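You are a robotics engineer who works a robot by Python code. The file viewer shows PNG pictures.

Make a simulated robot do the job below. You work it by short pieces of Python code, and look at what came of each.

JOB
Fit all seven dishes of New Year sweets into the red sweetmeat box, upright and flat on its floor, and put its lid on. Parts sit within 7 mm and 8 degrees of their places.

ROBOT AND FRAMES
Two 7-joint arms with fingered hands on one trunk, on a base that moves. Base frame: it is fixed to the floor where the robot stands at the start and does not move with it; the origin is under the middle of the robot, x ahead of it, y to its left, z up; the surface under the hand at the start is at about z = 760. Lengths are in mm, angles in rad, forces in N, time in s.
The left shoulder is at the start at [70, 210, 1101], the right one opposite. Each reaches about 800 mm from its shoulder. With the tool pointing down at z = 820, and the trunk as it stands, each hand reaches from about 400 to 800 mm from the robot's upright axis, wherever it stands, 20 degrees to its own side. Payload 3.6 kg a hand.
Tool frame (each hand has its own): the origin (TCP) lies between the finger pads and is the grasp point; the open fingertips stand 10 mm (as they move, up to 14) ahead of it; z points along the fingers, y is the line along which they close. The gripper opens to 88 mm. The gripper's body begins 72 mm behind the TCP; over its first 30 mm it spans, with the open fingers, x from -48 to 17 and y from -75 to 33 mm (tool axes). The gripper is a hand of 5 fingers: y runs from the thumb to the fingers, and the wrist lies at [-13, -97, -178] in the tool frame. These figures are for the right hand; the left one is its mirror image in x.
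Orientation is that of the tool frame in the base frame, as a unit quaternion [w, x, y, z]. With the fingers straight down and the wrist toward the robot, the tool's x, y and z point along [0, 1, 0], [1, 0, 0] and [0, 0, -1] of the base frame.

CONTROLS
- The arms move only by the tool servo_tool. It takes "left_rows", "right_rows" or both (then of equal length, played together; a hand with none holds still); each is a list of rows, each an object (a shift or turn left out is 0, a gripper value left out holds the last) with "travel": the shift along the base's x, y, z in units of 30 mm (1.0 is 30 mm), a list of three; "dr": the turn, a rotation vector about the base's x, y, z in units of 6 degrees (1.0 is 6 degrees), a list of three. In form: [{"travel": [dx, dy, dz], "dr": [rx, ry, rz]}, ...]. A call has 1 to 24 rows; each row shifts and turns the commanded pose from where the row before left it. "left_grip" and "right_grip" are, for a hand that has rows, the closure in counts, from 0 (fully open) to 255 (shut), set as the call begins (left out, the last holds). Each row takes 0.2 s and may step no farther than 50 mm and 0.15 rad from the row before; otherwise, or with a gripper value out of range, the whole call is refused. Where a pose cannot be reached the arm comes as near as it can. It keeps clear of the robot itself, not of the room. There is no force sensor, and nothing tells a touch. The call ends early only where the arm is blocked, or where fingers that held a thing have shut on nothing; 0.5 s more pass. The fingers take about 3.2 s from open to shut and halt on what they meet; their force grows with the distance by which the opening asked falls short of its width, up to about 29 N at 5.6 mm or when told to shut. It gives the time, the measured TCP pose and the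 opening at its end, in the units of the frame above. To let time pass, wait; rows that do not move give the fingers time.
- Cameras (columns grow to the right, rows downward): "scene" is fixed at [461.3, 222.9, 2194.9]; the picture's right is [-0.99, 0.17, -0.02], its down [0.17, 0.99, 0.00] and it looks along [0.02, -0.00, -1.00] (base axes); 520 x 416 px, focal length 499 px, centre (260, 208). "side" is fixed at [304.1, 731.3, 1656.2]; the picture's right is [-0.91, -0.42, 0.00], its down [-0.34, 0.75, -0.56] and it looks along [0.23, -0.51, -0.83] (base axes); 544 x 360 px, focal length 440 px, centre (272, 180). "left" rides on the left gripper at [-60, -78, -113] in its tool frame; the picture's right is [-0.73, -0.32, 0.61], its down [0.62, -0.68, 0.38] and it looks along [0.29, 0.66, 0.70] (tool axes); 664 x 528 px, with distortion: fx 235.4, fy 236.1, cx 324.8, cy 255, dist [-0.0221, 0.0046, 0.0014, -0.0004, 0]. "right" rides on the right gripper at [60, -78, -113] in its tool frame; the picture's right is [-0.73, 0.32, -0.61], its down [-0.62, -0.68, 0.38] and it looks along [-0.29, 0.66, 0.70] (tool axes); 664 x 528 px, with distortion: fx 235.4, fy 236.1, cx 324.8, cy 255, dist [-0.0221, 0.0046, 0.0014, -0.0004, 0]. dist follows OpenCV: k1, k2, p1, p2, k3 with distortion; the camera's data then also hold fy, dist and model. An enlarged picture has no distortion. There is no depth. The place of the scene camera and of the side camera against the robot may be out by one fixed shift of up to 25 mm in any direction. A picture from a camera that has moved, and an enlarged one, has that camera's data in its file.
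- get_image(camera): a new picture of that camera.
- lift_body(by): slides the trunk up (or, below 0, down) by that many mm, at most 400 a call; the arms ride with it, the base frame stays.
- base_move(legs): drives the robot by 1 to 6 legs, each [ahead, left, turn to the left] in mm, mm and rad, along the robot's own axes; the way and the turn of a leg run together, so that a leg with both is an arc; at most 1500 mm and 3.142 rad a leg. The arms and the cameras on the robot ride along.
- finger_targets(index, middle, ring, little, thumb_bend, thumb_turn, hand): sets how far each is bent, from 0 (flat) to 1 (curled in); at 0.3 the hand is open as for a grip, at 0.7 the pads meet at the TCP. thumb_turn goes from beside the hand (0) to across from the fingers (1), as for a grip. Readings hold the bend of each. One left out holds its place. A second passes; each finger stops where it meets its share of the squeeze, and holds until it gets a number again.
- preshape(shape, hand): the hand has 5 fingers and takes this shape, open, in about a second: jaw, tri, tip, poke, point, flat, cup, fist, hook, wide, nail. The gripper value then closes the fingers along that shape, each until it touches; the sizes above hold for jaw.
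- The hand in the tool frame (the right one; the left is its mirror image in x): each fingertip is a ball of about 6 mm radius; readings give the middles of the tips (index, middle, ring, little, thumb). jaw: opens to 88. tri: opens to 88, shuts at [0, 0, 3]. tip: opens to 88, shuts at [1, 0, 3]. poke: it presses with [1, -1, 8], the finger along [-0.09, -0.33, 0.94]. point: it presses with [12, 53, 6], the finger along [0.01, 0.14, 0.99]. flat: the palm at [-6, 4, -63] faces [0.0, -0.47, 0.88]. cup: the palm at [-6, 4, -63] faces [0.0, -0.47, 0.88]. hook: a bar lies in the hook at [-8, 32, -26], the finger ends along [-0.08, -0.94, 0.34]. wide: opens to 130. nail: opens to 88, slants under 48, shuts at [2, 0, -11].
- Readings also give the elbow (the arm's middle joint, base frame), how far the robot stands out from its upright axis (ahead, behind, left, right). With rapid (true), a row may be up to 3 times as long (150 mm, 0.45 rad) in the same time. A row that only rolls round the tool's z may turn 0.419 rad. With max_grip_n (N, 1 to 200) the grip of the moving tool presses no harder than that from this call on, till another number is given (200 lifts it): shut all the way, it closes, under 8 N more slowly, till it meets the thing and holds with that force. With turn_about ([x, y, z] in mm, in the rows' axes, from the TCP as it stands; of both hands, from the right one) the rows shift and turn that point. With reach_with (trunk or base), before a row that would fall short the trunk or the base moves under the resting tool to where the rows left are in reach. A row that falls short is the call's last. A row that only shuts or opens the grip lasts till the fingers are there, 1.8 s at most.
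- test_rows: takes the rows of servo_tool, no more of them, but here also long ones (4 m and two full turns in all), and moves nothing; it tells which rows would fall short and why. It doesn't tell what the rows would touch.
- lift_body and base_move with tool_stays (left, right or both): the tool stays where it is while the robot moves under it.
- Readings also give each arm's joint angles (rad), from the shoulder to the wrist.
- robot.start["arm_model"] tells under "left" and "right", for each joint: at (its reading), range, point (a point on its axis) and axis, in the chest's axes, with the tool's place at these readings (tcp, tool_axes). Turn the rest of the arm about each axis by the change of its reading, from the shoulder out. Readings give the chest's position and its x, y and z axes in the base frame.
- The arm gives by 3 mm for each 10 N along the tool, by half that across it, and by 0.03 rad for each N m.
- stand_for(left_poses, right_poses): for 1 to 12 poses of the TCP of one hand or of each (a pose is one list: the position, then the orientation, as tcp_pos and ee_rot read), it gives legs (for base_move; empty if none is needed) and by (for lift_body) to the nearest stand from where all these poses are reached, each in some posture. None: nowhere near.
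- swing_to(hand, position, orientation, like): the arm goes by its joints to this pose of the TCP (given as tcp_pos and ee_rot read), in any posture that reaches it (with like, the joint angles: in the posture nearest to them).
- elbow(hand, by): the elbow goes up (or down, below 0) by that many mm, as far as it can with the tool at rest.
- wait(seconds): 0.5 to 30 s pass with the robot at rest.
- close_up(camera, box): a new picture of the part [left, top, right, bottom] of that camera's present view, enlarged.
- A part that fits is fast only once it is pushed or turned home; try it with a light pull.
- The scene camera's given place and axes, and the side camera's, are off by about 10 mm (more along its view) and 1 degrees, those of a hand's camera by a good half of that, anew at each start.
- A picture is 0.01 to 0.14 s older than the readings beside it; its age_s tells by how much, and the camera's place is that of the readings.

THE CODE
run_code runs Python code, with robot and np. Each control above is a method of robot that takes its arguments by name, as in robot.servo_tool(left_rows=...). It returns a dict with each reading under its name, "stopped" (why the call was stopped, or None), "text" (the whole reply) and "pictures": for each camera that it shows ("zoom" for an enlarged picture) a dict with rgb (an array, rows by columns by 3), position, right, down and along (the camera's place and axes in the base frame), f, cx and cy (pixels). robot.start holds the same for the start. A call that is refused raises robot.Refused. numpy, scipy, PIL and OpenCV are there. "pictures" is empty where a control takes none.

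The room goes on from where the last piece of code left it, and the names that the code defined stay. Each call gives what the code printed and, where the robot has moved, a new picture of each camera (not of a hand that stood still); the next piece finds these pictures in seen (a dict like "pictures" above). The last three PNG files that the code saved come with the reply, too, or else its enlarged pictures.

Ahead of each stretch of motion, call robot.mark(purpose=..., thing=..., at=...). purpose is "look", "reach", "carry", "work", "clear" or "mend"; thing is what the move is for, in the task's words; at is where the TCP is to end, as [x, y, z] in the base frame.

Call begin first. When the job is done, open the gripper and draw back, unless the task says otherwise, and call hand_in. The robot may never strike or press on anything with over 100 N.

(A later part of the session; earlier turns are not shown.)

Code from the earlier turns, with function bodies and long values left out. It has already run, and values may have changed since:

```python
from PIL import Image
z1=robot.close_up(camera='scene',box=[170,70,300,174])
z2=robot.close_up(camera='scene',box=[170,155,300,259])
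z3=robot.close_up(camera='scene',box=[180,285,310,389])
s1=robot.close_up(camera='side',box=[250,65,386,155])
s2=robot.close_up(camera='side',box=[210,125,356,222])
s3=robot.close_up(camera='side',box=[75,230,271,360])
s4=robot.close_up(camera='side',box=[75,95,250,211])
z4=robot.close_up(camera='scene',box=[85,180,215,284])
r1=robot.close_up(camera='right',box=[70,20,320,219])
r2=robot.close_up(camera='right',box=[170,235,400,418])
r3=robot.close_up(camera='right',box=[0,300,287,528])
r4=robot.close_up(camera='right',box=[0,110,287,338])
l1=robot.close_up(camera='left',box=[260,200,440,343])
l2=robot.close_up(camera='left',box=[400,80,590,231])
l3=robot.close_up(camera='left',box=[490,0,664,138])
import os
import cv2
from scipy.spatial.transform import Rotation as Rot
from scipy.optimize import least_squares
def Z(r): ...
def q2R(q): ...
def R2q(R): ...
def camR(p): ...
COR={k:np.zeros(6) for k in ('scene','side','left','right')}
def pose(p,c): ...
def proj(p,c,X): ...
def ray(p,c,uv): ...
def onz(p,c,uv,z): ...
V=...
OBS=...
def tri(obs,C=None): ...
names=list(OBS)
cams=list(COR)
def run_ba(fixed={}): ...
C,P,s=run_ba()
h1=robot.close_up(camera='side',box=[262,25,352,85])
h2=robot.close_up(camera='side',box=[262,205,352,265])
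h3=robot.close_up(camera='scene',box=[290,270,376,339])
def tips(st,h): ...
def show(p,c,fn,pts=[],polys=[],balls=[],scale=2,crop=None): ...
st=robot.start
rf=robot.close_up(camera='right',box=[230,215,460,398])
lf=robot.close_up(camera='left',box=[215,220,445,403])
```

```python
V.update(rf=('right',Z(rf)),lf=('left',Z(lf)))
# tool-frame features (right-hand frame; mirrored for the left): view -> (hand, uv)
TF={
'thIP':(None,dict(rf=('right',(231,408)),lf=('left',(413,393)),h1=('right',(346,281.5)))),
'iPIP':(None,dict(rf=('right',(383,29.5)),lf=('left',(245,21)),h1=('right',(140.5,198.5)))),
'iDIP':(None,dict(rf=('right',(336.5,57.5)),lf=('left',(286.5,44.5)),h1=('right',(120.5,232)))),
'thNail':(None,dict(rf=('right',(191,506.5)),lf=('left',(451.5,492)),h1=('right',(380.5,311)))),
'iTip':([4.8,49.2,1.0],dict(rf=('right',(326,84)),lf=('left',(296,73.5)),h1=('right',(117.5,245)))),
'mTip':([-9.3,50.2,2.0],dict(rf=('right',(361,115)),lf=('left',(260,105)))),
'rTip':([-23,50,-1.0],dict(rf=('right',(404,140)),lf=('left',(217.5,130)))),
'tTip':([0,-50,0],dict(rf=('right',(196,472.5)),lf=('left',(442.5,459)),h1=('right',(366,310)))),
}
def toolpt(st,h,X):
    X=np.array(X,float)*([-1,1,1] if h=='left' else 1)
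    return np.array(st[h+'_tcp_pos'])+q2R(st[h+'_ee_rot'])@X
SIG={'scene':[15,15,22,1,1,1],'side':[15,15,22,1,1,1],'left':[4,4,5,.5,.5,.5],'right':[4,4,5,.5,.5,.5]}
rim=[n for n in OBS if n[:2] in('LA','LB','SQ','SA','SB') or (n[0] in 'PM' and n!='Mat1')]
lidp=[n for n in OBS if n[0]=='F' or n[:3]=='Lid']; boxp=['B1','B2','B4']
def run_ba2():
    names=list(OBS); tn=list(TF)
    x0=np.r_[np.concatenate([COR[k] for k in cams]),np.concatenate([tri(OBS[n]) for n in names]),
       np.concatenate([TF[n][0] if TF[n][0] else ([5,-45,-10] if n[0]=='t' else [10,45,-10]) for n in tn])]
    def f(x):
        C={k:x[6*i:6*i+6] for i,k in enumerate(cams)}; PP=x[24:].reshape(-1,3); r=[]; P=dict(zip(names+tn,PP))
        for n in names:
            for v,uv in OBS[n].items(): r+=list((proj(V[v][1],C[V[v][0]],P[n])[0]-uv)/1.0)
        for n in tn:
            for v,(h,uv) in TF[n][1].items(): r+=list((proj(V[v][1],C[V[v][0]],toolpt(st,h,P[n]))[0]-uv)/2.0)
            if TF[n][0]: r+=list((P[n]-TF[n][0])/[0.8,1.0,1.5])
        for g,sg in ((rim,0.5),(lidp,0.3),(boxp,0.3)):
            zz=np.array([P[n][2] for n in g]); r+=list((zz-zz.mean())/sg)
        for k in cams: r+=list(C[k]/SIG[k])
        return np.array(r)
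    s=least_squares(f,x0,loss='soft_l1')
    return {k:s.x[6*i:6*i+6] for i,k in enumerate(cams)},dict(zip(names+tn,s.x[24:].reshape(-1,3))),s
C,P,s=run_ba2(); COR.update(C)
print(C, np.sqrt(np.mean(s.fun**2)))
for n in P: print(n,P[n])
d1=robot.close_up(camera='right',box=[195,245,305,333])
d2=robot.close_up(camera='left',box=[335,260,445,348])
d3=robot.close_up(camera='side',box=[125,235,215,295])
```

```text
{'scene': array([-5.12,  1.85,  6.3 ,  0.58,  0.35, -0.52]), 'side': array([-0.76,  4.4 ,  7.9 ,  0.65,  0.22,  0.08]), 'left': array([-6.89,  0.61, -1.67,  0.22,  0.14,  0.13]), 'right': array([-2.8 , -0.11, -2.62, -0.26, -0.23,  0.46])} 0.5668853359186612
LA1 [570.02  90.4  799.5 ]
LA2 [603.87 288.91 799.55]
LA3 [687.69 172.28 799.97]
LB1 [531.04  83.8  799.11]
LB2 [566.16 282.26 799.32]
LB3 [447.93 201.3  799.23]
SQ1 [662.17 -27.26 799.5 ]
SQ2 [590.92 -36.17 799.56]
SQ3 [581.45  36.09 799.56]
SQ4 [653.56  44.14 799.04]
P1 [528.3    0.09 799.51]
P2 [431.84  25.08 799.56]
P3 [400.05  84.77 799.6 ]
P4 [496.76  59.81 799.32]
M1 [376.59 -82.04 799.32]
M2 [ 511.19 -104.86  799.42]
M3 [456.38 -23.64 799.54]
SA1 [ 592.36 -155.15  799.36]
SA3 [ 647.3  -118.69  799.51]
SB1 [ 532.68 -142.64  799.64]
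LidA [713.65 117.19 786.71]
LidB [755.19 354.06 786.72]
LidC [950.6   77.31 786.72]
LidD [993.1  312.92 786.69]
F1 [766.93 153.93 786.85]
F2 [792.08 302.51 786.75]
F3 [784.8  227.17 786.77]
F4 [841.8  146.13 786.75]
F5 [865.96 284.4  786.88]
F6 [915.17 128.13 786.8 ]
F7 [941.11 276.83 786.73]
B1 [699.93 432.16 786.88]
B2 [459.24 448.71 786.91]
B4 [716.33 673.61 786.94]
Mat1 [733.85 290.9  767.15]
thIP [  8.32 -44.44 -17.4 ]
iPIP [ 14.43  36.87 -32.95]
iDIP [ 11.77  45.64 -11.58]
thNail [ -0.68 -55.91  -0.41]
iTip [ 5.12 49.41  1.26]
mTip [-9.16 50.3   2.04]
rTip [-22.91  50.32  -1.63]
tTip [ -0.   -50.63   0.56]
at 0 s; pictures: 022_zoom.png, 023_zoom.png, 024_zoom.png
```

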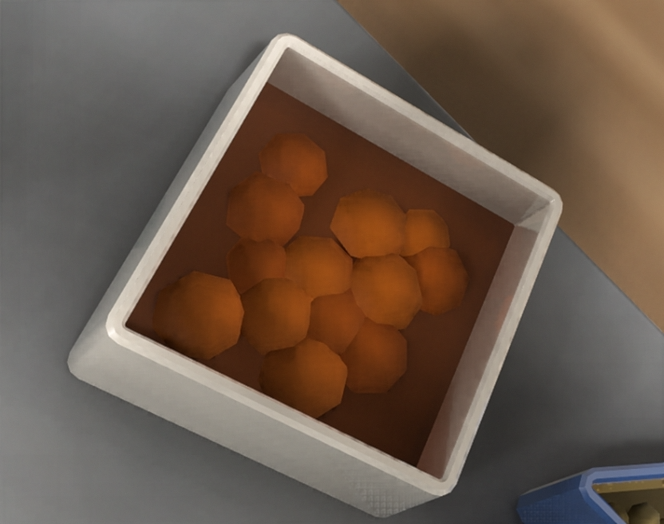

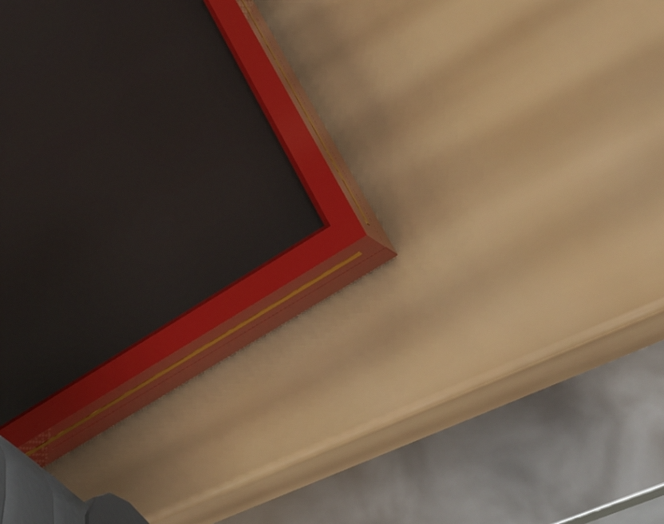

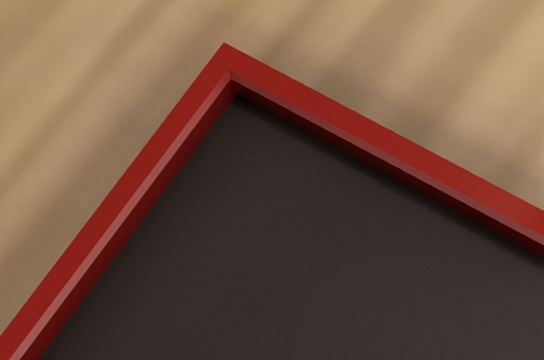

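```python
V.update(d1=('right',Z(d1)),d2=('left',Z(d2)),d3=('side',Z(d3)))
for k in cams: V[k+'0']=(k,st['pictures'][k])
def O(v,uv,z): return onz(V[v][1],COR[V[v][0]],uv,z)[0]
def zat(v,uv,xy):
    t,d=ray(V[v][1],COR[V[v][0]],uv); d=d[0]; s=np.dot(np.array(xy[:2])-t[:2],d[:2])/np.dot(d[:2],d[:2]); X=t+s*d
    return round(X[2],1),round(np.linalg.norm(X[:2]-xy[:2]),1)
zr=799.5;zb=786.9
print('fill',zat('d1',(267,82),O('d1',(287,48),zr)),zat('d1',(516,226),O('d1',(549,204),zr)),zat('l3',(252,194),O('l3',(259,154),zr)), zat('r4',(393,161),O('r4',(398,144),zr)))
print('bottom',zat('l3',(287,364),O('l3',(294,303),zr)),zat('l2',(495,453),O('l2',(501,415),zr)),zat('s1',(140,290),O('s1',(142,260),zr)),zat('s1',(350,288),O('s1',(355,258),zr)))
print('box bottom',zat('d2',(397,255),O('d2',(366,234),zb)))
print('box outer',[O('z3',u,zb) for u in [(71,57),(414,26),(446,372),(103,402)]])
print('corner',O('d3',(224,42),zb),O('d3',(230,70),zb))
for zf in (768,770,772,774,776):
    print(zf,O('d3',(238,94),zf),O('z3',(89,70),zf),O('l1',(325,83),zf))
for zf in (782,783,784,785): print(zf,O('d3',(234,80),zf))
print('lid bottom',zat('r1',(391,486),P['LidA']),zat('r1',(40,127),P['LidB']))
print('knob',tri(dict(z4=(176,208),s4=(248,144),r1=(415,215))))
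print('counter edge',O('scene0',(299,80),764),O('scene0',(298,400),764))
for z in (0,150,300): print('base',O('scene0',(315,130),z),O('side0',(363,300),z))
print('wall',O('side0',(228,46),764),O('side0',(0,243),764),O('side0',(401,126),764))
e1=robot.close_up(camera='scene',box=[290,60,460,196])
e2=robot.close_up(camera='side',box=[250,200,490,360])
e3=robot.close_up(camera='left',box=[0,0,330,262])
```

```text
fill (np.float64(782.7), np.float64(1.8)) (np.float64(782.6), np.float64(0.2)) (np.float64(782.0), np.float64(1.1)) (np.float64(784.0), np.float64(0.6))
bottom (np.float64(770.2), np.float64(0.5)) (np.float64(770.7), np.float64(0.6)) (np.float64(770.1), np.float64(0.5)) (np.float64(770.3), np.float64(0.5))
box bottom (np.float64(763.1), np.float64(0.3))
box outer [array([700.06, 432.  , 786.9 ]), array([458.84, 448.35, 786.9 ]), array([475.39, 690.28, 786.9 ]), array([716.09, 673.89, 786.9 ])]
corner [700.32 432.12 786.9 ] [692.3  440.72 786.9 ]
768 [692.92 441.35 768.  ] [691.99 445.94 768.  ] [695.82 446.78 768.  ]
770 [692.04 442.01 770.  ] [691.68 445.63 770.  ] [693.77 446.42 770.  ]
772 [691.16 442.67 772.  ] [691.36 445.31 772.  ] [691.72 446.06 772.  ]
774 [690.28 443.33 774.  ] [691.04 445.   774.  ] [689.67 445.7  774.  ]
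776 [689.39 443.99 776.  ] [690.73 444.69 776.  ] [687.62 445.34 776.  ]
782 [691.04 441.85 782.  ]
783 [690.6  442.18 783.  ]
784 [690.15 442.52 784.  ]
785 [689.71 442.85 785.  ]
lid bottom (np.float64(761.4), np.float64(1.0)) (np.float64(762.3), np.float64(0.6))
knob [853.96 215.09 812.65]
counter edge [ 318.44 -136.78  764.  ] [467.28 762.23 764.  ]
base [ 204.98 -101.77    0.  ] [226.85  49.72   0.  ]
base [222.92 -79.45 150.  ] [233.98 111.75 150.  ]
base [240.87 -57.14 300.  ] [241.11 173.78 300.  ]
wall [ 891.4 -235.2  764. ] [1036.51  575.27  764.  ] [ 316.45 -134.17  764.  ]
at 0 s; pictures: 025_zoom.png, 026_zoom.png, 027_zoom.png
```

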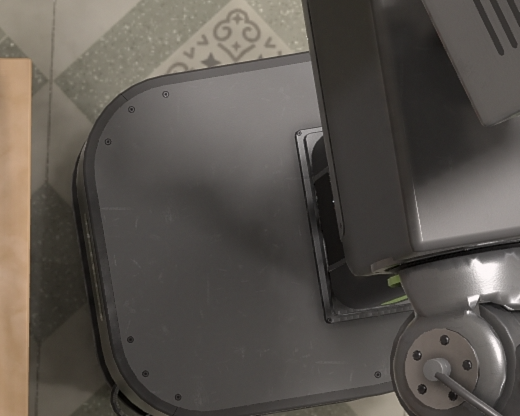

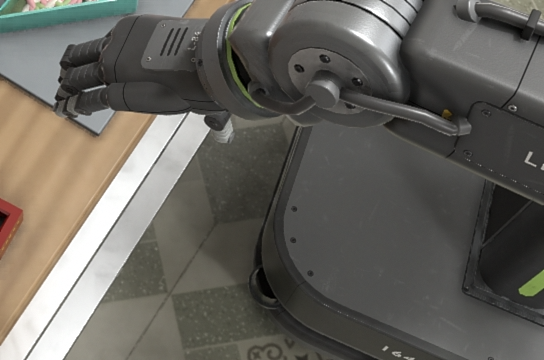

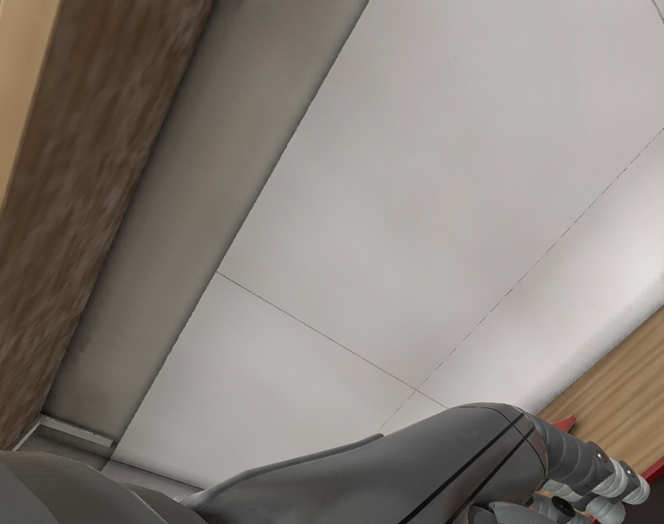

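```python
# shelf front edge: line along counter direction
ca=np.radians(-9.5); nx=np.array([np.cos(ca),np.sin(ca),0]); ny=np.array([-np.sin(ca),np.cos(ca),0])
for z in (1150,1200,1250,1300,1350,1400):
    print(z,[round(float(O(v,u,z)@nx)) for v,u in (('scene0',(124,200)),('side0',(0,57)),('side0',(105,0)),('left0',(0,105)),('left0',(28,0)))])
AM=st['arm_model']
def rod(a,t):
    K=np.array([[0,-a[2],a[1]],[a[2],0,-a[0]],[-a[1],a[0],0]]); return np.eye(3)+np.sin(t)*K+(1-np.cos(t))*K@K
MD={h:dict(at=np.array(AM[h]['at']),rg=np.array(AM[h]['range']),pt=np.array(AM[h]['point']),ax=np.array([np.array(a)/np.linalg.norm(a) for a in AM[h]['axis']]),tcp=np.array(AM[h]['tcp']),R=np.array(AM[h]['tool_axes']).T) for h in AM}
def fk(h,q):
    m=MD[h]; R=np.eye(3); t=np.zeros(3); pts=[];axs=[]
    for i in range(7):
        pts.append(R@m['pt'][i]+t); axs.append(R@m['ax'][i])
        Ri=rod(m['ax'][i],q[i]-m['at'][i]); t=t+R@(m['pt'][i]-Ri@m['pt'][i]); R=R@Ri
    return R@m['tcp']+t,R@m['R'],np.array(pts),np.array(axs)
def Rtool(yaw,pitch=0,roll=0):
    # yaw = direction of tool y (thumb->fingers) in degrees; pitch>0 tips the tool z toward tool y
    R0=np.array([[0,1,0],[1,0,0],[0,0,-1.]]).T
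    return rod([0,0,1],np.radians(yaw))@R0@rod([1,0,0],-np.radians(pitch))@rod([0,1,0],np.radians(roll))
def ik(h,p,R,q0,base=(0,0,0),cz=1100.6,it=60,mg=0.03):
    m=MD[h]; Rb=rod([0,0,1],base[2]); p=Rb.T@(np.array(p,float)-[base[0],base[1],cz]); R=Rb.T@R
    q=np.array(q0,float); lo=m['rg'][:,0]+mg; hi=m['rg'][:,1]-mg; lo[3]=0.25
    for k in range(it):
        t,Rc,pts,axs=fk(h,q); e=np.r_[(p-t)/300,cv2.Rodrigues(R@Rc.T)[0].ravel()]
        n=np.linalg.norm(e)
        if n<1e-3: break
        if n>0.4: e*=0.4/n
        J=np.r_[np.cross(axs,t-pts).T/300,axs.T]; w=np.ones(7)
        for _ in range(3):
            Jw=J*w; dq=Jw.T@np.linalg.solve(Jw@Jw.T+1e-3*np.eye(6),e)
            bad=((q<=lo+1e-6)&(dq<0))|((q>=hi-1e-6)&(dq>0))
            if not bad.any(): break
            w[bad]=0
        q=np.clip(q+dq,lo,hi)
    return q,n
for h in MD:
    t,R,pts,axs=fk(h,np.zeros(7)); print(h,t,'\n',pts,'\n',axs)
rng=np.random.default_rng(0)
def feas(h,p,R,base=(0,0,0),cz=1100.6,seeds=[],n=4):
    m=MD[h]
    for q0 in list(seeds)+[m['at']]+[rng.uniform(m['rg'][:,0],m['rg'][:,1]) for _ in range(n)]:
        q,e=ik(h,p,R,q0,base,cz,it=35)
        if e<2e-3: return q
    return None
import time; t0=time.time()
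def yawrange(h,p,base=(0,0,0),cz=1100.6):
    out=[];sd=[]
    for y in range(-180,180,15):
        R=Rtool(y); w=np.array(p)+R@np.array([13 if h=='left' else -13,-97,-178]); sh=np.array([base[0],base[1],cz])+rod([0,0,1],base[2])@MD[h]['pt'][1]
        if np.linalg.norm(w-sh)>620: continue
        q=feas(h,p,R,base,cz,sd)
        if q is not None: out.append(y); sd=[q]
    return out
for cz in (1000,1100,1200):
    for n,p in dict(box=(588,561,800),LA=(587,190,795),SQ=(622,4,795),SA=(600,-110,795),M=(444,-93,795)).items():
        print(cz,n,yawrange('left',p,cz=cz))
print(time.time()-t0)
```

```text
1150 [724, 900, 874, 165, 165]
1200 [710, 828, 804, 332, 331]
1250 [695, 755, 735, 499, 497]
1300 [681, 683, 665, 666, 663]
1350 [666, 610, 595, 833, 829]
1400 [652, 538, 525, 1001, 995]
left [  39.77  197.33 -797.83] 
 [[  67.8   141.      0.5 ]
 [  67.67  208.9     0.59]
 [  67.94  208.95  -91.45]
 [  97.45  209.23 -306.16]
 [  68.55  209.4  -399.4 ]
 [  68.92  209.6  -597.42]
 [  69.09  209.73 -652.44]] 
 [[ 0. -1. -0.]
 [ 1.  0.  0.]
 [-0. -0.  1.]
 [-0. -1. -0.]
 [-0. -0.  1.]
 [-0. -1. -0.]
 [-0. -0.  1.]]
right [  39.87 -197.91 -798.32] 
 [[  67.8  -143.8     0.1 ]
 [  67.79 -211.7     0.01]
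 [  68.04 -211.58  -91.99]
 [  97.63 -211.27 -306.62]
 [  68.72 -211.1  -399.88]
 [  69.12 -210.88 -597.9 ]
 [  69.18 -210.76 -652.94]] 
 [[ 0. -1. -0.]
 [-1.  0. -0.]
 [ 0.  0. -1.]
 [-0. -1. -0.]
 [ 0.  0. -1.]
 [-0. -1. -0.]
 [ 0.  0. -1.]]
1000 box [-15, 0, 15, 30, 45, 60, 75, 90, 105]
1000 LA [-105, -90, -75, -60, -45, -30, -15, 0, 15, 30, 45, 60, 75]
1000 SQ [-90, -75, -60, -45, -30, -15, 0, 15, 30, 45, 60]
1000 SA [-90, -75, -60, -45, -30, -15, 0, 15, 30]
1000 M [-150, -135, -120, -105, -90, -75, -60, -45, -30, -15, 0, 15, 30, 45]
1100 box [-15, 0, 15, 30, 45, 60, 75, 90]
1100 LA [-105, -90, -75, -60, -45, -30, -15, 0, 15, 30, 45, 60, 75, 90]
1100 SQ [-90, -75, -60, -45, -30, -15, 0, 15, 30, 45, 60]
1100 SA [-75, -60, -45, -30, -15, 0, 15, 30]
1100 M [-165, -150, -135, -120, -105, -90, -75, -60, -45, -30, -15, 0, 15, 30, 45]
1200 box [15, 30, 45, 60, 75]
1200 LA [-90, -75, -60, -45, -30, -15, 0, 15, 30, 45, 60, 75, 90]
1200 SQ [-75, -60, -45, -30, -15, 0, 15, 30, 45]
1200 SA [-60, -45, -30, -15, 0, 15]
1200 M [-150, -135, -120, -105, -90, -75, -60, -45, -30, -15, 0, 15, 30]
5.755834102630615
at 0 s; pictures: none, as the robot has not moved
```

```python
def zoomat(cam,X,w,p0=None):
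    p0=p0 or st['pictures'][cam]; H,W=p0['rgb'].shape[:2]; u=proj(p0,COR[cam],X)[0]; h=int(round(w*H/W))
    l=int(np.clip(u[0]-w/2,0,W-w)); t=int(np.clip(u[1]-h/2,0,H-h))
    p=dict(Z(robot.close_up(camera=cam,box=[l,t,l+w,t+h]))); p['cam']=cam; return p
def R2(a): a=np.radians(a); return np.array([[np.cos(a),-np.sin(a)],[np.sin(a),np.cos(a)]])
def inset(poly,d):
    poly=np.array(poly,float); n=len(poly); N=[];c=[]
    for i in range(n):
        e=poly[(i+1)%n]-poly[i]; m=np.array([e[1],-e[0]])/np.linalg.norm(e); N.append(m); c.append(m@poly[i]-d)
    return np.array([np.linalg.solve([N[i-1],N[i]],[c[i-1],c[i]]) for i in range(n)])
def nominal(kind,S=220.):
    u=S/4
    if kind in 'LMS':
        h={'L':2*u,'M':np.sqrt(2)*u,'S':u}[kind]; return np.array([[-h/3,h],[-h/3,-h],[2*h/3,0]])  # edge0 = hypotenuse, apex +x
    if kind=='Q': a=u/np.sqrt(2); return np.array([[-a,a],[-a,-a],[a,-a],[a,a]])
    if kind=='P': return np.array([[-1.5*u,.5*u],[-.5*u,-.5*u],[1.5*u,-.5*u],[.5*u,.5*u]])
    if kind=='B': a=121.; return np.array([[-a,a],[-a,-a],[a,-a],[a,a]])
def place(poly,ps,z): return np.c_[poly@R2(ps[2]).T+ps[:2],np.full(len(poly),z)]
def cen(*n): return np.mean([P[k] if isinstance(k,str) else k for k in n],0)[:2]
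SA2=O('r2',(356,258),zr); SB2=O('r2',(268,376),zr); SB3=O('s1',(215,114),zr); print(SA2,SB2,SB3)
D=dict(LA=['L',np.r_[cen('LA1','LA2','LA3'),-9.7]],LB=['L',np.r_[cen('LB1','LB2','LB3'),170.0]],M=['M',np.r_[cen('M1','M2','M3'),80.4]],
 SA=['S',np.r_[cen('SA1',SA2,'SA3'),-10]],SB=['S',np.r_[cen('SB1',SB2,SB3),-10]],SQ=['Q',np.r_[cen('SQ1','SQ2','SQ3','SQ4'),7]],P=['P',np.r_[cen('P1','P2','P3','P4'),-15]])
def sample(p,X):
    uv=proj(p,COR[p['cam']],X.reshape(-1,3))-0.5
    m=uv.reshape(X.shape[0],X.shape[1],2).astype(np.float32)
    return cv2.remap(p['rgb'].astype(np.float32),m[...,0],m[...,1],cv2.INTER_CUBIC,borderMode=cv2.BORDER_CONSTANT,borderValue=(np.nan,)*3)
def rectify(p,ps,z,half=(80,80),res=0.2):
    a=np.arange(half[0],-half[0],-res); b=np.arange(half[1],-half[1],-res); A,B=np.meshgrid(a,b,indexing='ij')
    xy=np.stack([A,B],-1)@R2(ps[2]).T+ps[:2]
    return np.clip(np.nan_to_num(sample(p,np.dstack([xy,np.full(A.shape,z)]))),0,255).astype(np.uint8)
def drawrect(im,poly,half,res,col):
    u=np.c_[(half[1]-poly[:,1])/res,(half[0]-poly[:,0])/res]
    cv2.polylines(im,[(u*16).round().astype(np.int32)],True,col,1,cv2.LINE_AA,4)
SC={n:zoomat('scene',np.r_[D[n][1][:2],zr],87) for n in D}
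SD={n:zoomat('side',np.r_[D[n][1][:2],zr-8],110 if n[0]=='L' else 91) for n in D}
ims=[]
for n in ('SQ','P'):
    im=rectify(SC[n],D[n][1],zr,(90,60),0.2); 
    drawrect(im,inset(nominal(D[n][0]),1.5),(90,60),0.2,(255,0,255)); ims.append(im)
Image.fromarray(np.hstack(ims)).save('a.png')
ims=[]
for n in ('LA',):
    im=rectify(SC[n],D[n][1],zr,(80,115),0.2); 
    drawrect(im,inset(nominal(D[n][0]),1.5),(80,115),0.2,(255,0,255)); ims.append(im)
Image.fromarray(np.hstack(ims)).save('b.png')
BX=np.array([587.6,561.1,-3.88])
bc=[zoomat('scene',X,87) for X in place(nominal('B')*0.6,BX,zb)]
im=rectify(zoomat('scene',np.r_[BX[:2],zb],125),BX,zb,(130,130),0.25); drawrect(im,nominal('B'),(130,130),0.25,(0,255,255)); drawrect(im,inset(nominal('B'),10),(130,130),0.25,(0,255,255))
Image.fromarray(im).save('c.png')
```

```text
[610.04 -65.52 799.5 ] [548.85 -52.4  799.5 ] [ 587.55 -104.84  799.5 ]
at 0 s; pictures: a.png, b.png, c.png
```

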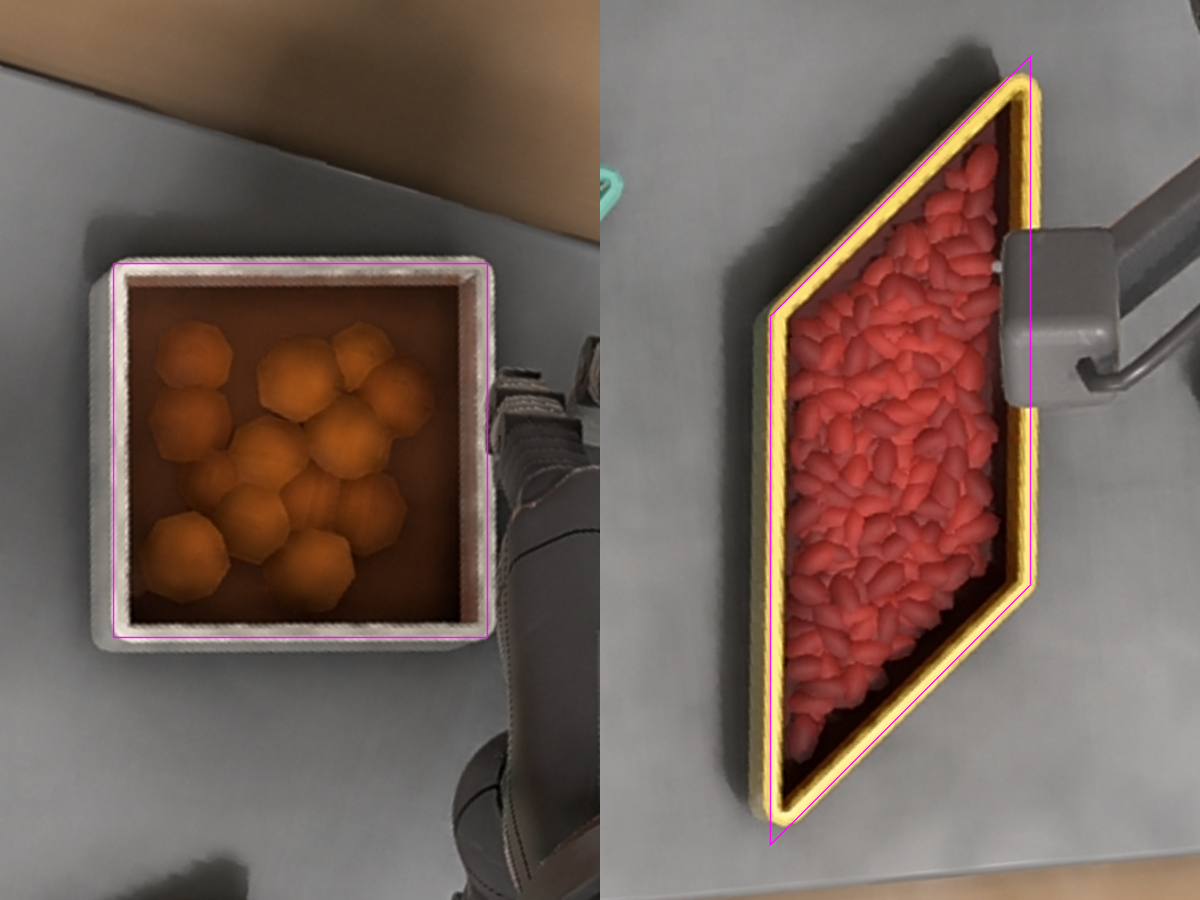

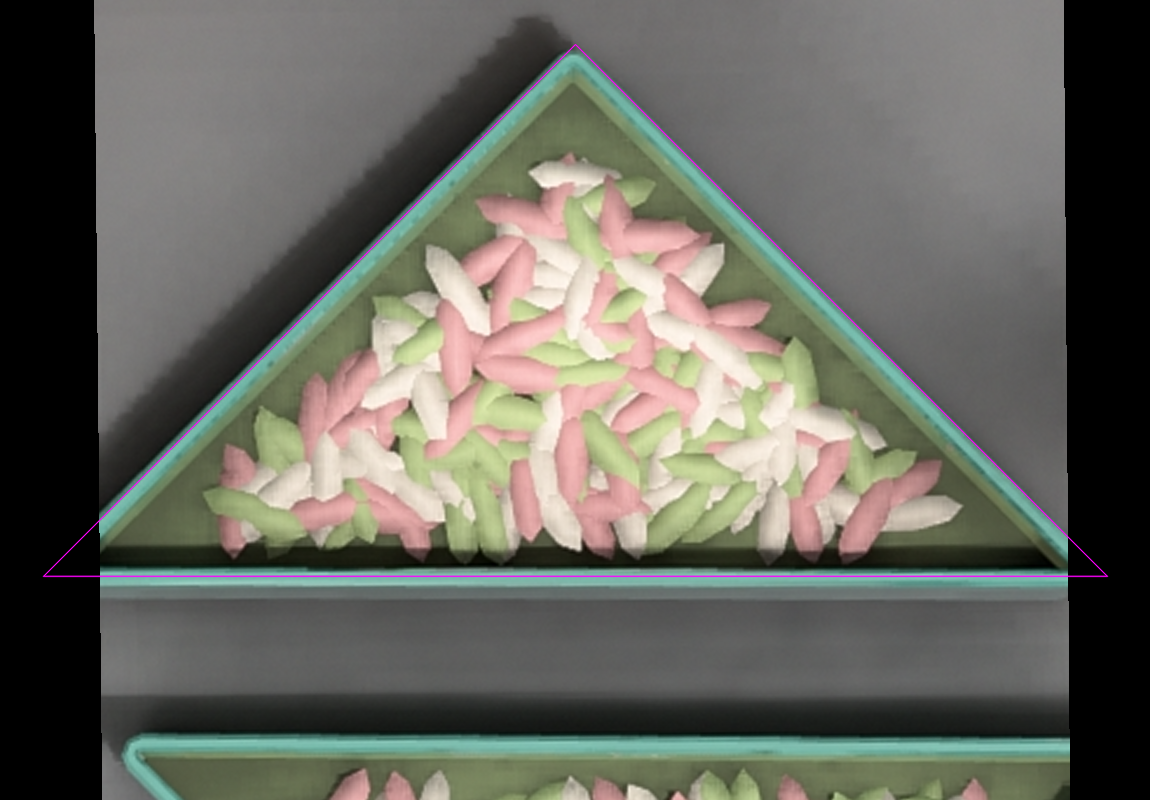

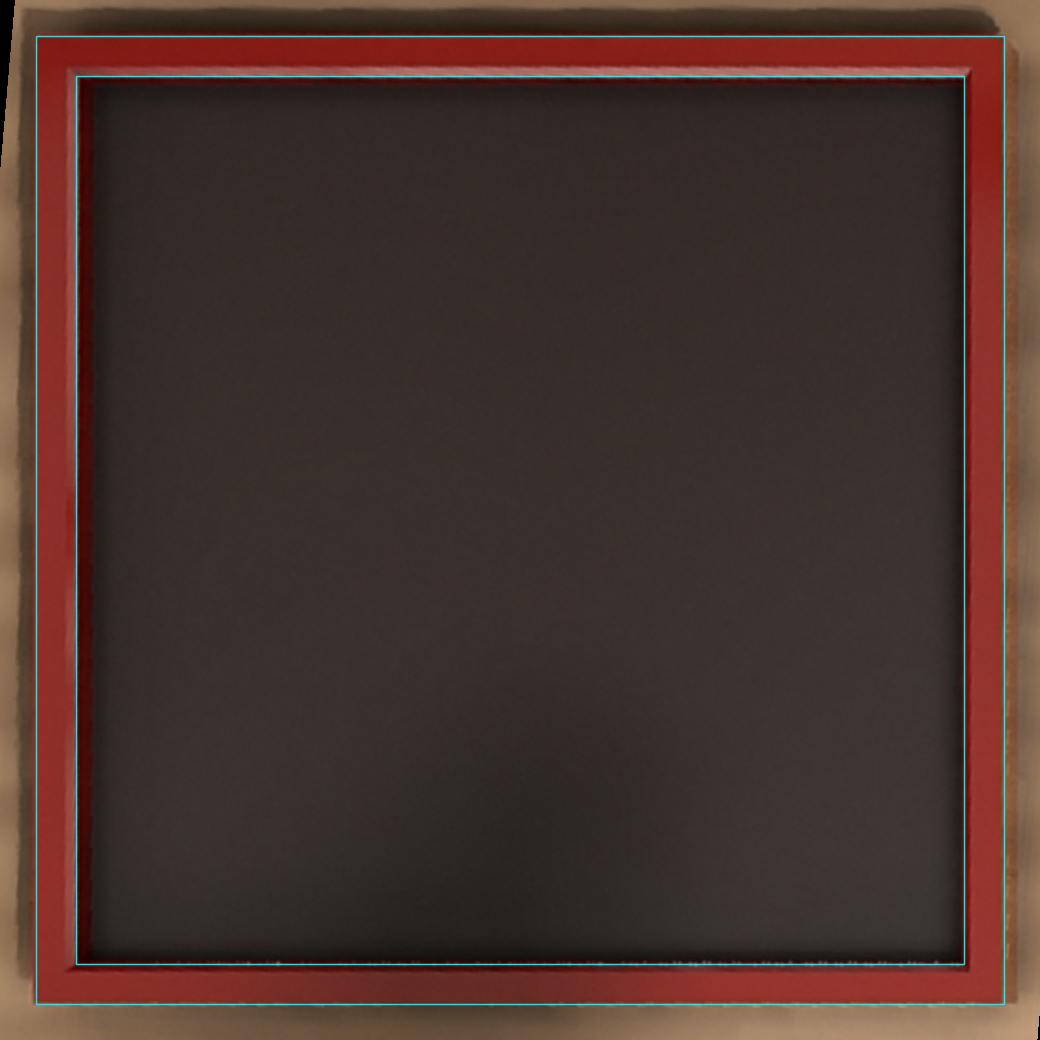

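```python
U=55.
# nominal places in the box frame: centroid x,y, orientation
NOM=dict(LB=[4*U/3,0,180],LA=[0,-4*U/3,90],SB=[U,5*U/3,-90],SQ=[0,U,45],SA=[-2*U/3,0,0],P=[-1.5*U,-.5*U,90],M=[-4*U/3,4*U/3,135])
def inbox(ps,B=None):
    B=BX if B is None else B
    return np.r_[R2(B[2])@np.array(ps[:2])+B[:2],ps[2]+B[2]]
MID=2.4
# grasp: edge index, thumb inside?, shift along tool x
GR=dict(SB=(2,True,0),LB=(0,True,0),LA=(0,False,0),SQ=(0,False,0),SA=(0,False,0),P=(3,False,0),M=(1,True,0))
def graspl(n,g=None):
    i,ti,sx=g or GR[n]; pl=inset(nominal(D[n][0]),MID); a=pl[i]; e=pl[(i+1)%len(pl)]-a; e/=np.linalg.norm(e); m=np.array([e[1],-e[0]])
    pt=m*(m@a); y=m if ti else -m; pt=pt+sx*np.array([-y[1],y[0]])
    return np.r_[pt,np.degrees(np.arctan2(y[1],y[0]))]
def wrap(a): return (a+180)%360-180
def grasp(n,ps,g=None):
    G=inbox(graspl(n,g),ps); G[2]=wrap(G[2]); return G
order=['SB','LB','LA','SQ','SA','P','M']
poses={}
for n in order:
    poses[n+'_pick']=grasp(n,D[n][1]); poses[n+'_put']=grasp(n,inbox(NOM[n]))
    print(n,poses[n+'_pick'],poses[n+'_put'],place(nominal(D[n][0]),np.array(NOM[n]),0)[:,:2].round().tolist())
poses['lid']=np.array([854,215,-10.])
def margin(G,base,cz,z=792):
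    p=np.r_[G[:2],z]; q=feas('left',p,Rtool(G[2]),base,cz,n=6)
    if q is None: return None
    out=[]
    for sgn in (-1,1):
        qq=q;m=0
        for d in range(8,41,8):
            qq=feas('left',p,Rtool(G[2]+sgn*d),base,cz,[qq],n=0)
            if qq is None: break
            m=d
        out.append(m)
    return min(out)
print(list(poses))
for u,v,hd in [(60,60,-9.5),(60,110,-9.5),(60,160,-9.5),(75,110,-9.5),(45,110,-25)]:
    b=nx*u+ny*v; base=(b[0],b[1],np.radians(hd))
    for cz in (1020,1100,1170):
        print(u,v,hd,cz,[margin(G,base,cz,805 if n=='lid' else 792) for n,G in poses.items()])
```

```text
SB [575.63 -86.46  35.  ] [664.15 631.11 -48.88] [[110.0, 110.0], [0.0, 110.0], [55.0, 55.0]]
LB [548.79 183.17 -10.  ] [694.95 553.82  -3.88] [[110.0, -110.0], [110.0, 110.0], [0.0, 0.0]]
LA [586.75 189.64  -9.7 ] [580.32 453.75  86.12] [[-110.0, -110.0], [110.0, -110.0], [0.0, 0.0]]
SQ [585.81  -0.25   7.  ] [563.83 591.98  41.12] [[-55.0, 55.0], [-0.0, 0.0], [55.0, 55.0], [0.0, 110.0]]
SA [ 600.88 -110.35  -10.  ] [535.12 564.66  -3.88] [[-55.0, 55.0], [-55.0, -55.0], [0.0, 0.0]]
P [ 470.73   66.68 -105.  ] [478.39 540.94  -3.88] [[-110.0, -110.0], [-55.0, -55.0], [-55.0, 55.0], [-110.0, 0.0]]
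M [475.99 -50.33  35.4 ] [521.72 673.42  86.12] [[-110.0, 0.0], [0.0, 110.0], [-110.0, 110.0]]
['SB_pick', 'SB_put', 'LB_pick', 'LB_put', 'LA_pick', 'LA_put', 'SQ_pick', 'SQ_put', 'SA_pick', 'SA_put', 'P_pick', 'P_put', 'M_pick', 'M_put', 'lid']
60 60 -9.5 1020 [16, None, 40, 32, 40, 40, 40, 40, 40, 40, 40, 40, 32, 40, 8]
60 60 -9.5 1100 [16, None, 16, 24, 16, 40, 40, 40, 40, 40, 40, 40, 32, 40, None]
60 60 -9.5 1170 [16, None, 40, 16, 40, 40, 40, 40, 16, 40, 40, 40, 32, 40, None]
60 110 -9.5 1020 [0, None, 32, 40, 32, 40, 40, 40, 32, 40, 40, 40, 8, 40, 16]
60 110 -9.5 1100 [0, None, 40, 40, None, 40, 40, 40, 32, 40, 40, 40, 0, 40, 0]
60 110 -9.5 1170 [None, None, 40, 40, 40, 40, 0, 40, 8, 40, 40, 40, 0, 40, None]
60 160 -9.5 1020 [None, 16, 0, 40, 0, 32, 40, 40, 16, 40, 40, 40, None, 40, 24]
60 160 -9.5 1100 [None, 8, None, 40, 40, 32, 40, 40, None, 40, 40, 40, None, 40, 8]
60 160 -9.5 1170 [None, 0, 40, 40, 40, None, None, 40, 8, 40, 40, 40, None, 40, None]
75 110 -9.5 1020 [0, 0, 32, 40, 32, 40, 40, 40, 32, 40, 40, 40, None, 40, 16]
75 110 -9.5 1100 [None, None, 40, 40, 40, 40, None, 40, 32, 40, 40, 40, 0, 40, 24]
75 110 -9.5 1170 [None, None, 40, 40, 40, 8, None, 40, 32, 40, 40, 40, None, 40, 0]
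45 110 -25 1020 [16, None, 40, 40, 40, 40, None, 40, 40, 40, 40, 40, 40, 40, 24]
45 110 -25 1100 [24, None, 40, 40, 40, 40, None, 40, 40, 40, 40, 40, 40, 40, 24]
45 110 -25 1170 [24, None, None, 40, 40, 24, 40, 40, 40, 40, 40, 40, 16, 40, 24]
at 0 s; pictures: none, as the robot has not moved
```

```python
for z in (0,50,100,150):
    print(z,[round(float(O(v,u,z)@nx)) for v,u in (('left0',(330,404)),('left0',(600,310)),('side0',(277,360)),('side0',(335,262)))])
NOM3={n:[-v[0],-v[1],v[2]+180] for n,v in NOM.items()}
NOM3['LA'],NOM3['LB']=NOM3['LB'],NOM3['LA']; NOM3['SA'],NOM3['SB']=NOM3['SB'],NOM3['SA']; NOM3['P'][2]=90; NOM3['SQ'][2]=45
GR3=dict(LA=(0,False,0),LB=(0,True,0),P=(1,True,0),SB=(1,True,0),SQ=(2,True,0),SA=(0,False,0),M=(1,False,0))
poses={}
for n in GR3:
    poses[n+'_pick']=grasp(n,D[n][1],GR3[n]); poses[n+'_put']=grasp(n,inbox(NOM3[n]),GR3[n])
    print(n,poses[n+'_pick'],poses[n+'_put'],place(nominal(D[n][0]),np.array(NOM3[n]),0)[:,:2].round().tolist())
poses['lid']=np.array([854,215,-10.])
def margin(G,base,cz,z=792):
    # continuation from an elbow-up posture
    sh=np.array([base[0],base[1]])+R2(np.degrees(base[2]))@[68,209]; d=G[:2]-sh; az=np.degrees(np.arctan2(d[1],d[0]))
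    p0=np.r_[np.array(base[:2])+R2(np.degrees(base[2]))@[365,432],cz-54]; p=np.r_[G[:2],z]; q=MD['left']['at']; y0=np.degrees(base[2])
    for s in np.linspace(0,1,8)[1:]:
        q,e=ik('left',p0+(p-p0)*s,Rtool(y0+(az-y0)*s),q,base,cz)
    if e>2e-3: return None
    sgn=np.sign(G[2]-az); y=az
    while abs(y-az)<170:
        q,e=ik('left',p,Rtool(y+4*sgn),q,base,cz)
        if e>2e-3: break
        y+=4*sgn
    return int(sgn*(y-G[2]))
print(list(poses))
for u,v,hd in [(60,60,-9.5),(60,110,-9.5),(60,160,-9.5),(75,130,-9.5),(55,140,-20),(45,110,-25),(45,160,-25),(45,200,-25)]:
    b=nx*u+ny*v; base=(b[0],b[1],np.radians(hd))
    for cz in (1020,1100):
        print(u,v,hd,cz,[margin(G,base,cz,805 if n=='lid' else 792) for n,G in poses.items()])
```

```text
0 [354, 360, 368, 382]
50 [348, 354, 363, 376]
100 [343, 348, 357, 369]
150 [337, 342, 351, 363]
LA [586.75 189.64  -9.7 ] [480.25 568.38  -3.88] [[-110.0, 110.0], [-110.0, -110.0], [0.0, -0.0]]
LB [548.79 183.17 -10.  ] [594.88 668.45  86.12] [[110.0, 110.0], [-110.0, 110.0], [-0.0, 0.0]]
P [ 457.74   18.19 -105.  ] [696.81 581.26  -3.88] [[55.0, -55.0], [110.0, 0.0], [110.0, 110.0], [55.0, 55.0]]
SB [ 569.86 -119.23  -55.  ] [608.71 576.34 131.12] [[55.0, -55.0], [55.0, 55.0], [0.0, 0.0]]
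SQ [658.24   8.65   7.  ] [611.37 530.22  41.12] [[-55.0, -55.0], [-0.0, -110.0], [55.0, -55.0], [0.0, -0.0]]
SA [ 600.88 -110.35  -10.  ] [525.45 457.47  86.12] [[-110.0, -110.0], [0.0, -110.0], [-55.0, -55.0]]
M [ 475.99  -50.33 -144.6 ] [653.48 448.78  86.12] [[110.0, 0.0], [-0.0, -110.0], [110.0, -110.0]]
['LA_pick', 'LA_put', 'LB_pick', 'LB_put', 'P_pick', 'P_put', 'SB_pick', 'SB_put', 'SQ_pick', 'SQ_put', 'SA_pick', 'SA_put', 'M_pick', 'M_put', 'lid']
60 60 -9.5 1020 [125, 85, 147, 22, None, 7, None, 2, None, 95, None, 84, None, 28, None]
60 60 -9.5 1100 [85, 93, 103, 42, None, 15, None, -9, None, 71, None, -27, None, -3, None]
60 110 -9.5 1020 [35, 109, 29, -4, None, 27, None, 10, None, 95, None, 63, None, 19, None]
60 110 -9.5 1100 [None, 125, -6, 39, None, -4, None, -21, None, 59, None, -36, None, -4, None]
60 160 -9.5 1020 [4, 130, 2, 60, None, 43, None, 5, None, 86, None, 36, None, 10, None]
60 160 -9.5 1100 [None, 130, None, 24, None, 11, None, -38, None, 46, None, -43, None, -13, None]
75 130 -9.5 1020 [24, 125, 22, 63, None, 39, None, -78, None, 98, None, 49, None, 22, None]
75 130 -9.5 1100 [None, 125, None, 31, None, 55, None, -34, None, 46, None, -46, None, 2, None]
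55 140 -20 1020 [44, 123, 38, 69, None, 58, None, 27, None, 116, None, 68, None, 48, None]
55 140 -20 1100 [20, 123, 14, 53, None, 58, None, 15, None, 112, None, 16, None, -11, None]
45 110 -25 1020 [74, 103, 68, 60, 43, 46, None, 23, -32, 116, None, 93, None, 56, None]
45 110 -25 1100 [54, 119, 28, 48, None, 42, None, 15, None, 112, None, 93, None, -19, None]
45 160 -25 1020 [51, 123, 40, 73, None, 62, None, 31, None, 124, None, None, None, 55, None]
45 160 -25 1100 [31, 123, 20, 65, None, 62, None, 31, None, 128, None, 11, None, -28, None]
45 200 -25 1020 [33, None, 26, 78, None, 73, None, 35, None, 127, None, None, None, 50, None]
45 200 -25 1100 [5, 127, -1, 78, None, 77, None, 47, None, 135, None, -2, None, -33, None]
at 0 s; pictures: none, as the robot has not moved
```

```python
t_0,R_0,pts0,axs0=fk('left',np.zeros(7)); S0=pts0[1]; E0=pts0[3]-S0; W0=pts0[5]-pts0[3]; WT=R_0.T@(pts0[5]-t_0)
q4s=np.linspace(0.2,2.51,300); d4=np.array([np.linalg.norm(E0+rod([0,-1,0],a)@W0) for a in q4s])
RG=MD['left']['rg']; PS=np.radians(np.arange(-180,180,4.))
def sols(p,R,base,cz):
    Rb=rod([0,0,1],base[2]); p=Rb.T@(np.array(p,float)-[base[0],base[1],cz]); R=Rb.T@R
    w=p+R@WT-S0; d=np.linalg.norm(w)
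    if d>d4[0] or d<d4[-1]: return None,None,d
    q4=np.interp(-d,-d4,q4s); R4=rod([0,-1,0],q4); w0=E0+R4@W0
    Rr=Rot.align_vectors([w],[w0])[0]; Rs=(Rot.from_rotvec(PS[:,None]*w/d)*Rr).as_matrix()
    e=Rot.from_matrix(Rs).as_euler('YXZ'); q123=np.c_[-e[:,0],e[:,1],e[:,2]]
    Rw=np.transpose(Rs@R4,(0,2,1))@R@R_0.T; e=Rot.from_matrix(Rw).as_euler('ZYZ')
    a=np.c_[q123,np.full(len(PS),q4),e[:,0],-e[:,1],e[:,2]]
    b=a.copy(); b[:,4]=(b[:,4])%(2*np.pi)-np.pi; b[:,6]=(b[:,6])%(2*np.pi)-np.pi; b[:,5]*=-1
    el=(Rs@E0+S0)@Rb.T+[base[0],base[1],cz]
    return np.r_[a,b],np.r_[el,el],d
def best(p,R,base,cz):
    Q,el,d=sols(p,R,base,cz)
    if Q is None: return -99,None,None,d
    m=np.minimum(Q-RG[:,0],RG[:,1]-Q).min(1); m[el[:,2]<900]=-1.5; i=np.argmax(m); return int(np.degrees(m[i])),Q[i],el[i],d
import warnings; warnings.simplefilter('ignore')
def mk(NM,G):
    o={}
    for n in G: o[n+'_pick']=grasp(n,D[n][1],G[n]); o[n+'_put']=grasp(n,inbox(NM[n]),G[n])
    o['lid']=np.array([854,215,-10.]); return o
GR['M']=(2,False,0)
for nm,po in (('k1',mk(NOM,GR)),('k3',mk(NOM3,GR3))):
  print(nm,list(po))
  for u,v,hd in [(0,0,0),(65,60,-9.5),(65,110,-9.5),(65,160,-9.5),(55,100,-20),(55,140,-20),(55,180,-20),(40,120,-35),(40,170,-35),(40,220,-35)]:
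    b=nx*u+ny*v; base=(b[0],b[1],np.radians(hd))
    for cz in (1040,1120):
        print(u,v,hd,cz,[best(np.r_[G[:2],805 if n=='lid' else 792],Rtool(G[2]),base,cz)[0] for n,G in po.items()])
```

```text
k1 ['SB_pick', 'SB_put', 'LB_pick', 'LB_put', 'LA_pick', 'LA_put', 'SQ_pick', 'SQ_put', 'SA_pick', 'SA_put', 'P_pick', 'P_put', 'M_pick', 'M_put', 'lid']
0 0 0 1040 [6, -99, 30, -99, 33, 13, 22, 32, 21, 38, 31, 38, 26, 34, -99]
0 0 0 1120 [6, -99, 34, -99, 36, 14, 22, 41, 20, 47, 33, 52, 32, 40, -99]
65 60 -9.5 1040 [7, -99, 10, 40, 18, 11, 15, 32, 23, 23, 24, 26, 11, 28, 32]
65 60 -9.5 1120 [7, -99, 17, 48, 24, 12, 15, 31, 22, 27, 30, 22, 18, 23, -99]
65 110 -9.5 1040 [2, -99, 11, 40, 18, 5, 16, 26, 17, 22, 26, 21, 18, 28, 37]
65 110 -9.5 1120 [1, -99, 17, 49, 22, 6, 15, 25, 16, 27, 31, 20, 24, 22, 24]
65 160 -9.5 1040 [-5, 18, 13, 40, 19, 0, 15, 21, 10, 21, 29, 12, 25, 27, 36]
65 160 -9.5 1120 [-5, 23, 15, 48, 19, 0, 15, 20, 9, 25, 35, 18, 25, 21, 27]
55 100 -20 1040 [8, -99, 4, 31, 12, 16, 13, 34, 20, 29, 18, 24, 10, 24, 36]
55 100 -20 1120 [8, -99, 11, 55, 18, 15, 12, 28, 20, 23, 24, 28, 16, 29, 43]
55 140 -20 1040 [6, 12, 5, 28, 13, 11, 13, 27, 20, 28, 20, 16, 16, 25, 35]
55 140 -20 1120 [6, 16, 12, 43, 18, 11, 13, 27, 20, 22, 26, 22, 22, 29, 41]
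55 180 -20 1040 [1, 15, 8, 27, 14, 6, 14, 20, 17, 20, 24, 8, 23, 25, 34]
55 180 -20 1120 [0, 27, 11, 41, 16, 6, 14, 26, 16, 19, 29, 15, 23, 28, 40]
40 120 -35 1040 [6, -99, -99, 33, 6, 24, 7, 33, 16, 21, 11, 18, 3, 12, 35]
40 120 -35 1120 [6, -99, 6, 26, 12, 26, 8, 32, 17, 25, 18, 20, 10, 18, 43]
40 170 -35 1040 [4, 11, -99, 31, 6, 20, 9, 23, 17, 23, 14, 14, 11, 15, 34]
40 170 -35 1120 [5, 17, 6, 25, 13, 20, 9, 28, 17, 26, 20, 20, 17, 18, 41]
40 220 -35 1040 [3, 17, 2, 30, 8, 15, 10, 15, 17, 15, 18, 4, 20, 16, 32]
40 220 -35 1120 [4, 23, 6, 24, 10, 14, 11, 21, 18, 21, 24, 11, 20, 19, 39]
k3 ['LA_pick', 'LA_put', 'LB_pick', 'LB_put', 'P_pick', 'P_put', 'SB_pick', 'SB_put', 'SQ_pick', 'SQ_put', 'SA_pick', 'SA_put', 'M_pick', 'M_put', 'lid']
0 0 0 1040 [33, 39, 30, -99, 33, -99, 29, -99, 26, 30, 21, 11, 10, 23, -99]
0 0 0 1120 [36, 50, 34, -99, 35, -99, 27, -99, 27, 37, 20, 11, 12, -99, -99]
65 60 -9.5 1040 [18, 27, 10, 39, 25, 38, 37, 17, 19, 25, 23, 11, 24, 14, 32]
65 60 -9.5 1120 [24, 22, 17, 40, 30, 42, 37, 18, 20, 29, 22, 11, 26, 15, -99]
65 110 -9.5 1040 [18, 25, 11, 31, 28, 39, 30, 20, 18, 19, 17, 4, 25, 9, 37]
65 110 -9.5 1120 [22, 22, 17, 31, 34, 50, 29, 21, 19, 23, 16, 5, 27, 9, 24]
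65 160 -9.5 1040 [19, 17, 13, 25, 33, 39, 21, 19, 18, 13, 10, -1, 22, 3, 36]
65 160 -9.5 1120 [19, 20, 15, 25, 39, 51, 20, 20, 19, 16, 9, -1, 21, 4, 27]
55 100 -20 1040 [12, 25, 4, 42, 20, 31, 34, 24, 16, 30, 20, 16, 26, 18, 36]
55 100 -20 1120 [18, 29, 11, 40, 26, 50, 36, 24, 16, 29, 20, 14, 29, 18, 43]
55 140 -20 1040 [13, 21, 5, 37, 23, 30, 34, 25, 15, 25, 20, 11, 27, 13, 35]
55 140 -20 1120 [18, 27, 12, 36, 29, 45, 36, 25, 17, 24, 20, 10, 29, 13, 41]
55 180 -20 1040 [14, 13, 8, 32, 28, 28, 31, 25, 16, 20, 17, 4, 27, 9, 34]
55 180 -20 1120 [16, 19, 11, 31, 34, 40, 30, 25, 17, 19, 16, 4, 29, 9, 40]
40 120 -35 1040 [6, 16, -99, 42, 13, 34, 31, 29, 10, 31, 16, 13, 28, 30, 35]
40 120 -35 1120 [12, 21, 6, 37, 19, 27, 35, 28, 13, 29, 17, 19, 32, 29, 43]
40 170 -35 1040 [6, 18, -99, 42, 17, 33, 32, 30, 12, 23, 17, 8, 29, 23, 34]
40 170 -35 1120 [13, 19, 6, 37, 23, 25, 35, 29, 14, 29, 17, 15, 32, 23, 41]
40 220 -35 1040 [8, 9, 2, 37, 22, 30, 33, 30, 12, 16, 17, 5, 29, 18, 32]
40 220 -35 1120 [10, 16, 6, 37, 28, 25, 35, 28, 14, 22, 18, 11, 32, 17, 39]
at 0 s; pictures: none, as the robot has not moved
```

```python
po=mk(NOM,GR); print(list(po))
for u,v,hd in [(50,140,-20),(50,160,-20),(48,150,-25),(48,170,-25),(45,180,-30)]:
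    b=nx*u+ny*v; base=(b[0],b[1],np.radians(hd))
    for cz in (1100,1140,1180):
        r=[best(np.r_[G[:2],805 if n=='lid' else 792],Rtool(G[2]),base,cz) for n,G in po.items()]
        r2=[best(np.r_[G[:2],850],Rtool(G[2]),base,cz) for n,G in po.items()]
        print(u,v,hd,cz,[a[0] for a in r],[a[0] for a in r2],[int(r[i][3]) for i in (0,1,14)])
print([O('scene0',u,280)[:2].round() for u in [(315,125),(318,150),(324,180),(332,192),(345,198),(318,98),(330,86),(345,82)]])
V['e2']=('side',Z(e2)); V['e1']=('scene',Z(e1))
print('caster',tri(dict(e2=(250,285),left0=(614,382))),O('e2',(250,285),50),O('left0',(613,382),50))
```

```text
['SB_pick', 'SB_put', 'LB_pick', 'LB_put', 'LA_pick', 'LA_put', 'SQ_pick', 'SQ_put', 'SA_pick', 'SA_put', 'P_pick', 'P_put', 'M_pick', 'M_put', 'lid']
50 140 -20 1100 [6, 15, 11, 41, 18, 11, 13, 28, 20, 22, 26, 21, 21, 28, 41] [6, 12, 7, 31, 14, 11, 14, 28, 20, 29, 22, 17, 17, 25, 37] [534, 588, 568]
50 140 -20 1140 [5, 11, 14, 58, 19, 10, 12, 26, 21, 22, 30, 23, 23, 28, 40] [5, 15, 9, 36, 16, 11, 14, 30, 20, 25, 24, 19, 19, 26, 41] [545, 598, 578]
50 140 -20 1180 [5, -99, 16, 63, 21, 11, 14, 26, 20, 25, 35, 22, 24, 25, 30] [5, 14, 13, 54, 18, 11, 13, 28, 21, 20, 28, 23, 23, 30, 41] [559, 611, 590]
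50 160 -20 1100 [3, 21, 12, 39, 17, 9, 13, 28, 19, 21, 27, 17, 24, 29, 40] [3, 15, 7, 29, 14, 8, 14, 25, 19, 25, 23, 13, 20, 24, 36] [548, 572, 567]
50 160 -20 1140 [3, 22, 13, 57, 18, 8, 14, 27, 19, 22, 31, 21, 23, 28, 41] [3, 20, 10, 37, 16, 9, 13, 27, 18, 23, 26, 15, 23, 27, 39] [559, 583, 577]
50 160 -20 1180 [2, 18, 14, 62, 20, 9, 13, 27, 19, 26, 36, 22, 23, 24, 31] [3, 22, 13, 55, 17, 9, 13, 27, 18, 20, 29, 19, 23, 30, 42] [573, 596, 589]
48 150 -25 1100 [6, 17, 8, 30, 15, 14, 12, 28, 20, 29, 23, 19, 19, 24, 40] [5, 10, 4, 26, 11, 15, 12, 26, 18, 27, 19, 15, 15, 21, 36] [525, 580, 554]
48 150 -25 1140 [7, 17, 12, 36, 17, 13, 12, 26, 19, 25, 27, 23, 21, 27, 43] [7, 16, 7, 28, 13, 14, 11, 28, 19, 29, 21, 18, 17, 25, 40] [536, 590, 564]
48 150 -25 1180 [6, -99, 14, 58, 20, 14, 12, 24, 22, 23, 32, 24, 22, 29, 41] [6, 18, 11, 33, 16, 14, 12, 26, 19, 26, 25, 21, 21, 25, 43] [550, 603, 576]
48 170 -25 1100 [5, 20, 9, 30, 14, 12, 12, 26, 19, 27, 24, 16, 22, 25, 39] [5, 13, 5, 25, 11, 12, 13, 22, 19, 23, 20, 11, 18, 23, 36] [539, 564, 553]
48 170 -25 1140 [6, 24, 10, 35, 16, 11, 12, 25, 21, 24, 28, 20, 22, 28, 43] [5, 16, 8, 28, 14, 11, 13, 25, 19, 25, 23, 14, 21, 23, 38] [550, 575, 563]
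48 170 -25 1180 [6, 22, 12, 48, 17, 12, 13, 25, 21, 24, 33, 25, 22, 29, 42] [6, 24, 10, 33, 15, 12, 12, 26, 20, 25, 26, 18, 21, 26, 42] [564, 588, 576]
45 180 -30 1100 [5, 14, 7, 25, 12, 15, 11, 25, 19, 26, 21, 15, 20, 22, 39] [5, 17, 2, 27, 9, 16, 10, 21, 17, 22, 17, 10, 16, 18, 35] [531, 558, 541]
45 180 -30 1140 [6, 20, 9, 30, 15, 14, 11, 24, 19, 28, 25, 19, 21, 23, 42] [5, 17, 5, 24, 11, 15, 11, 23, 19, 24, 20, 13, 19, 21, 39] [542, 569, 551]
45 180 -30 1180 [6, 24, 11, 35, 17, 14, 11, 23, 21, 25, 30, 24, 20, 26, 46] [6, 18, 9, 28, 14, 14, 12, 25, 18, 28, 23, 17, 20, 22, 41] [556, 582, 564]
[array([235., -79.]), array([239.,  17.]), array([235., 134.]), array([213., 184.]), array([167., 215.]), array([ 207., -179.]), array([ 155., -217.]), array([  96., -223.])]
caster [212.6  199.88 139.25] [208.37 168.58  50.  ] [205.69 186.4   50.  ]
at 0 s; pictures: none, as the robot has not moved
```

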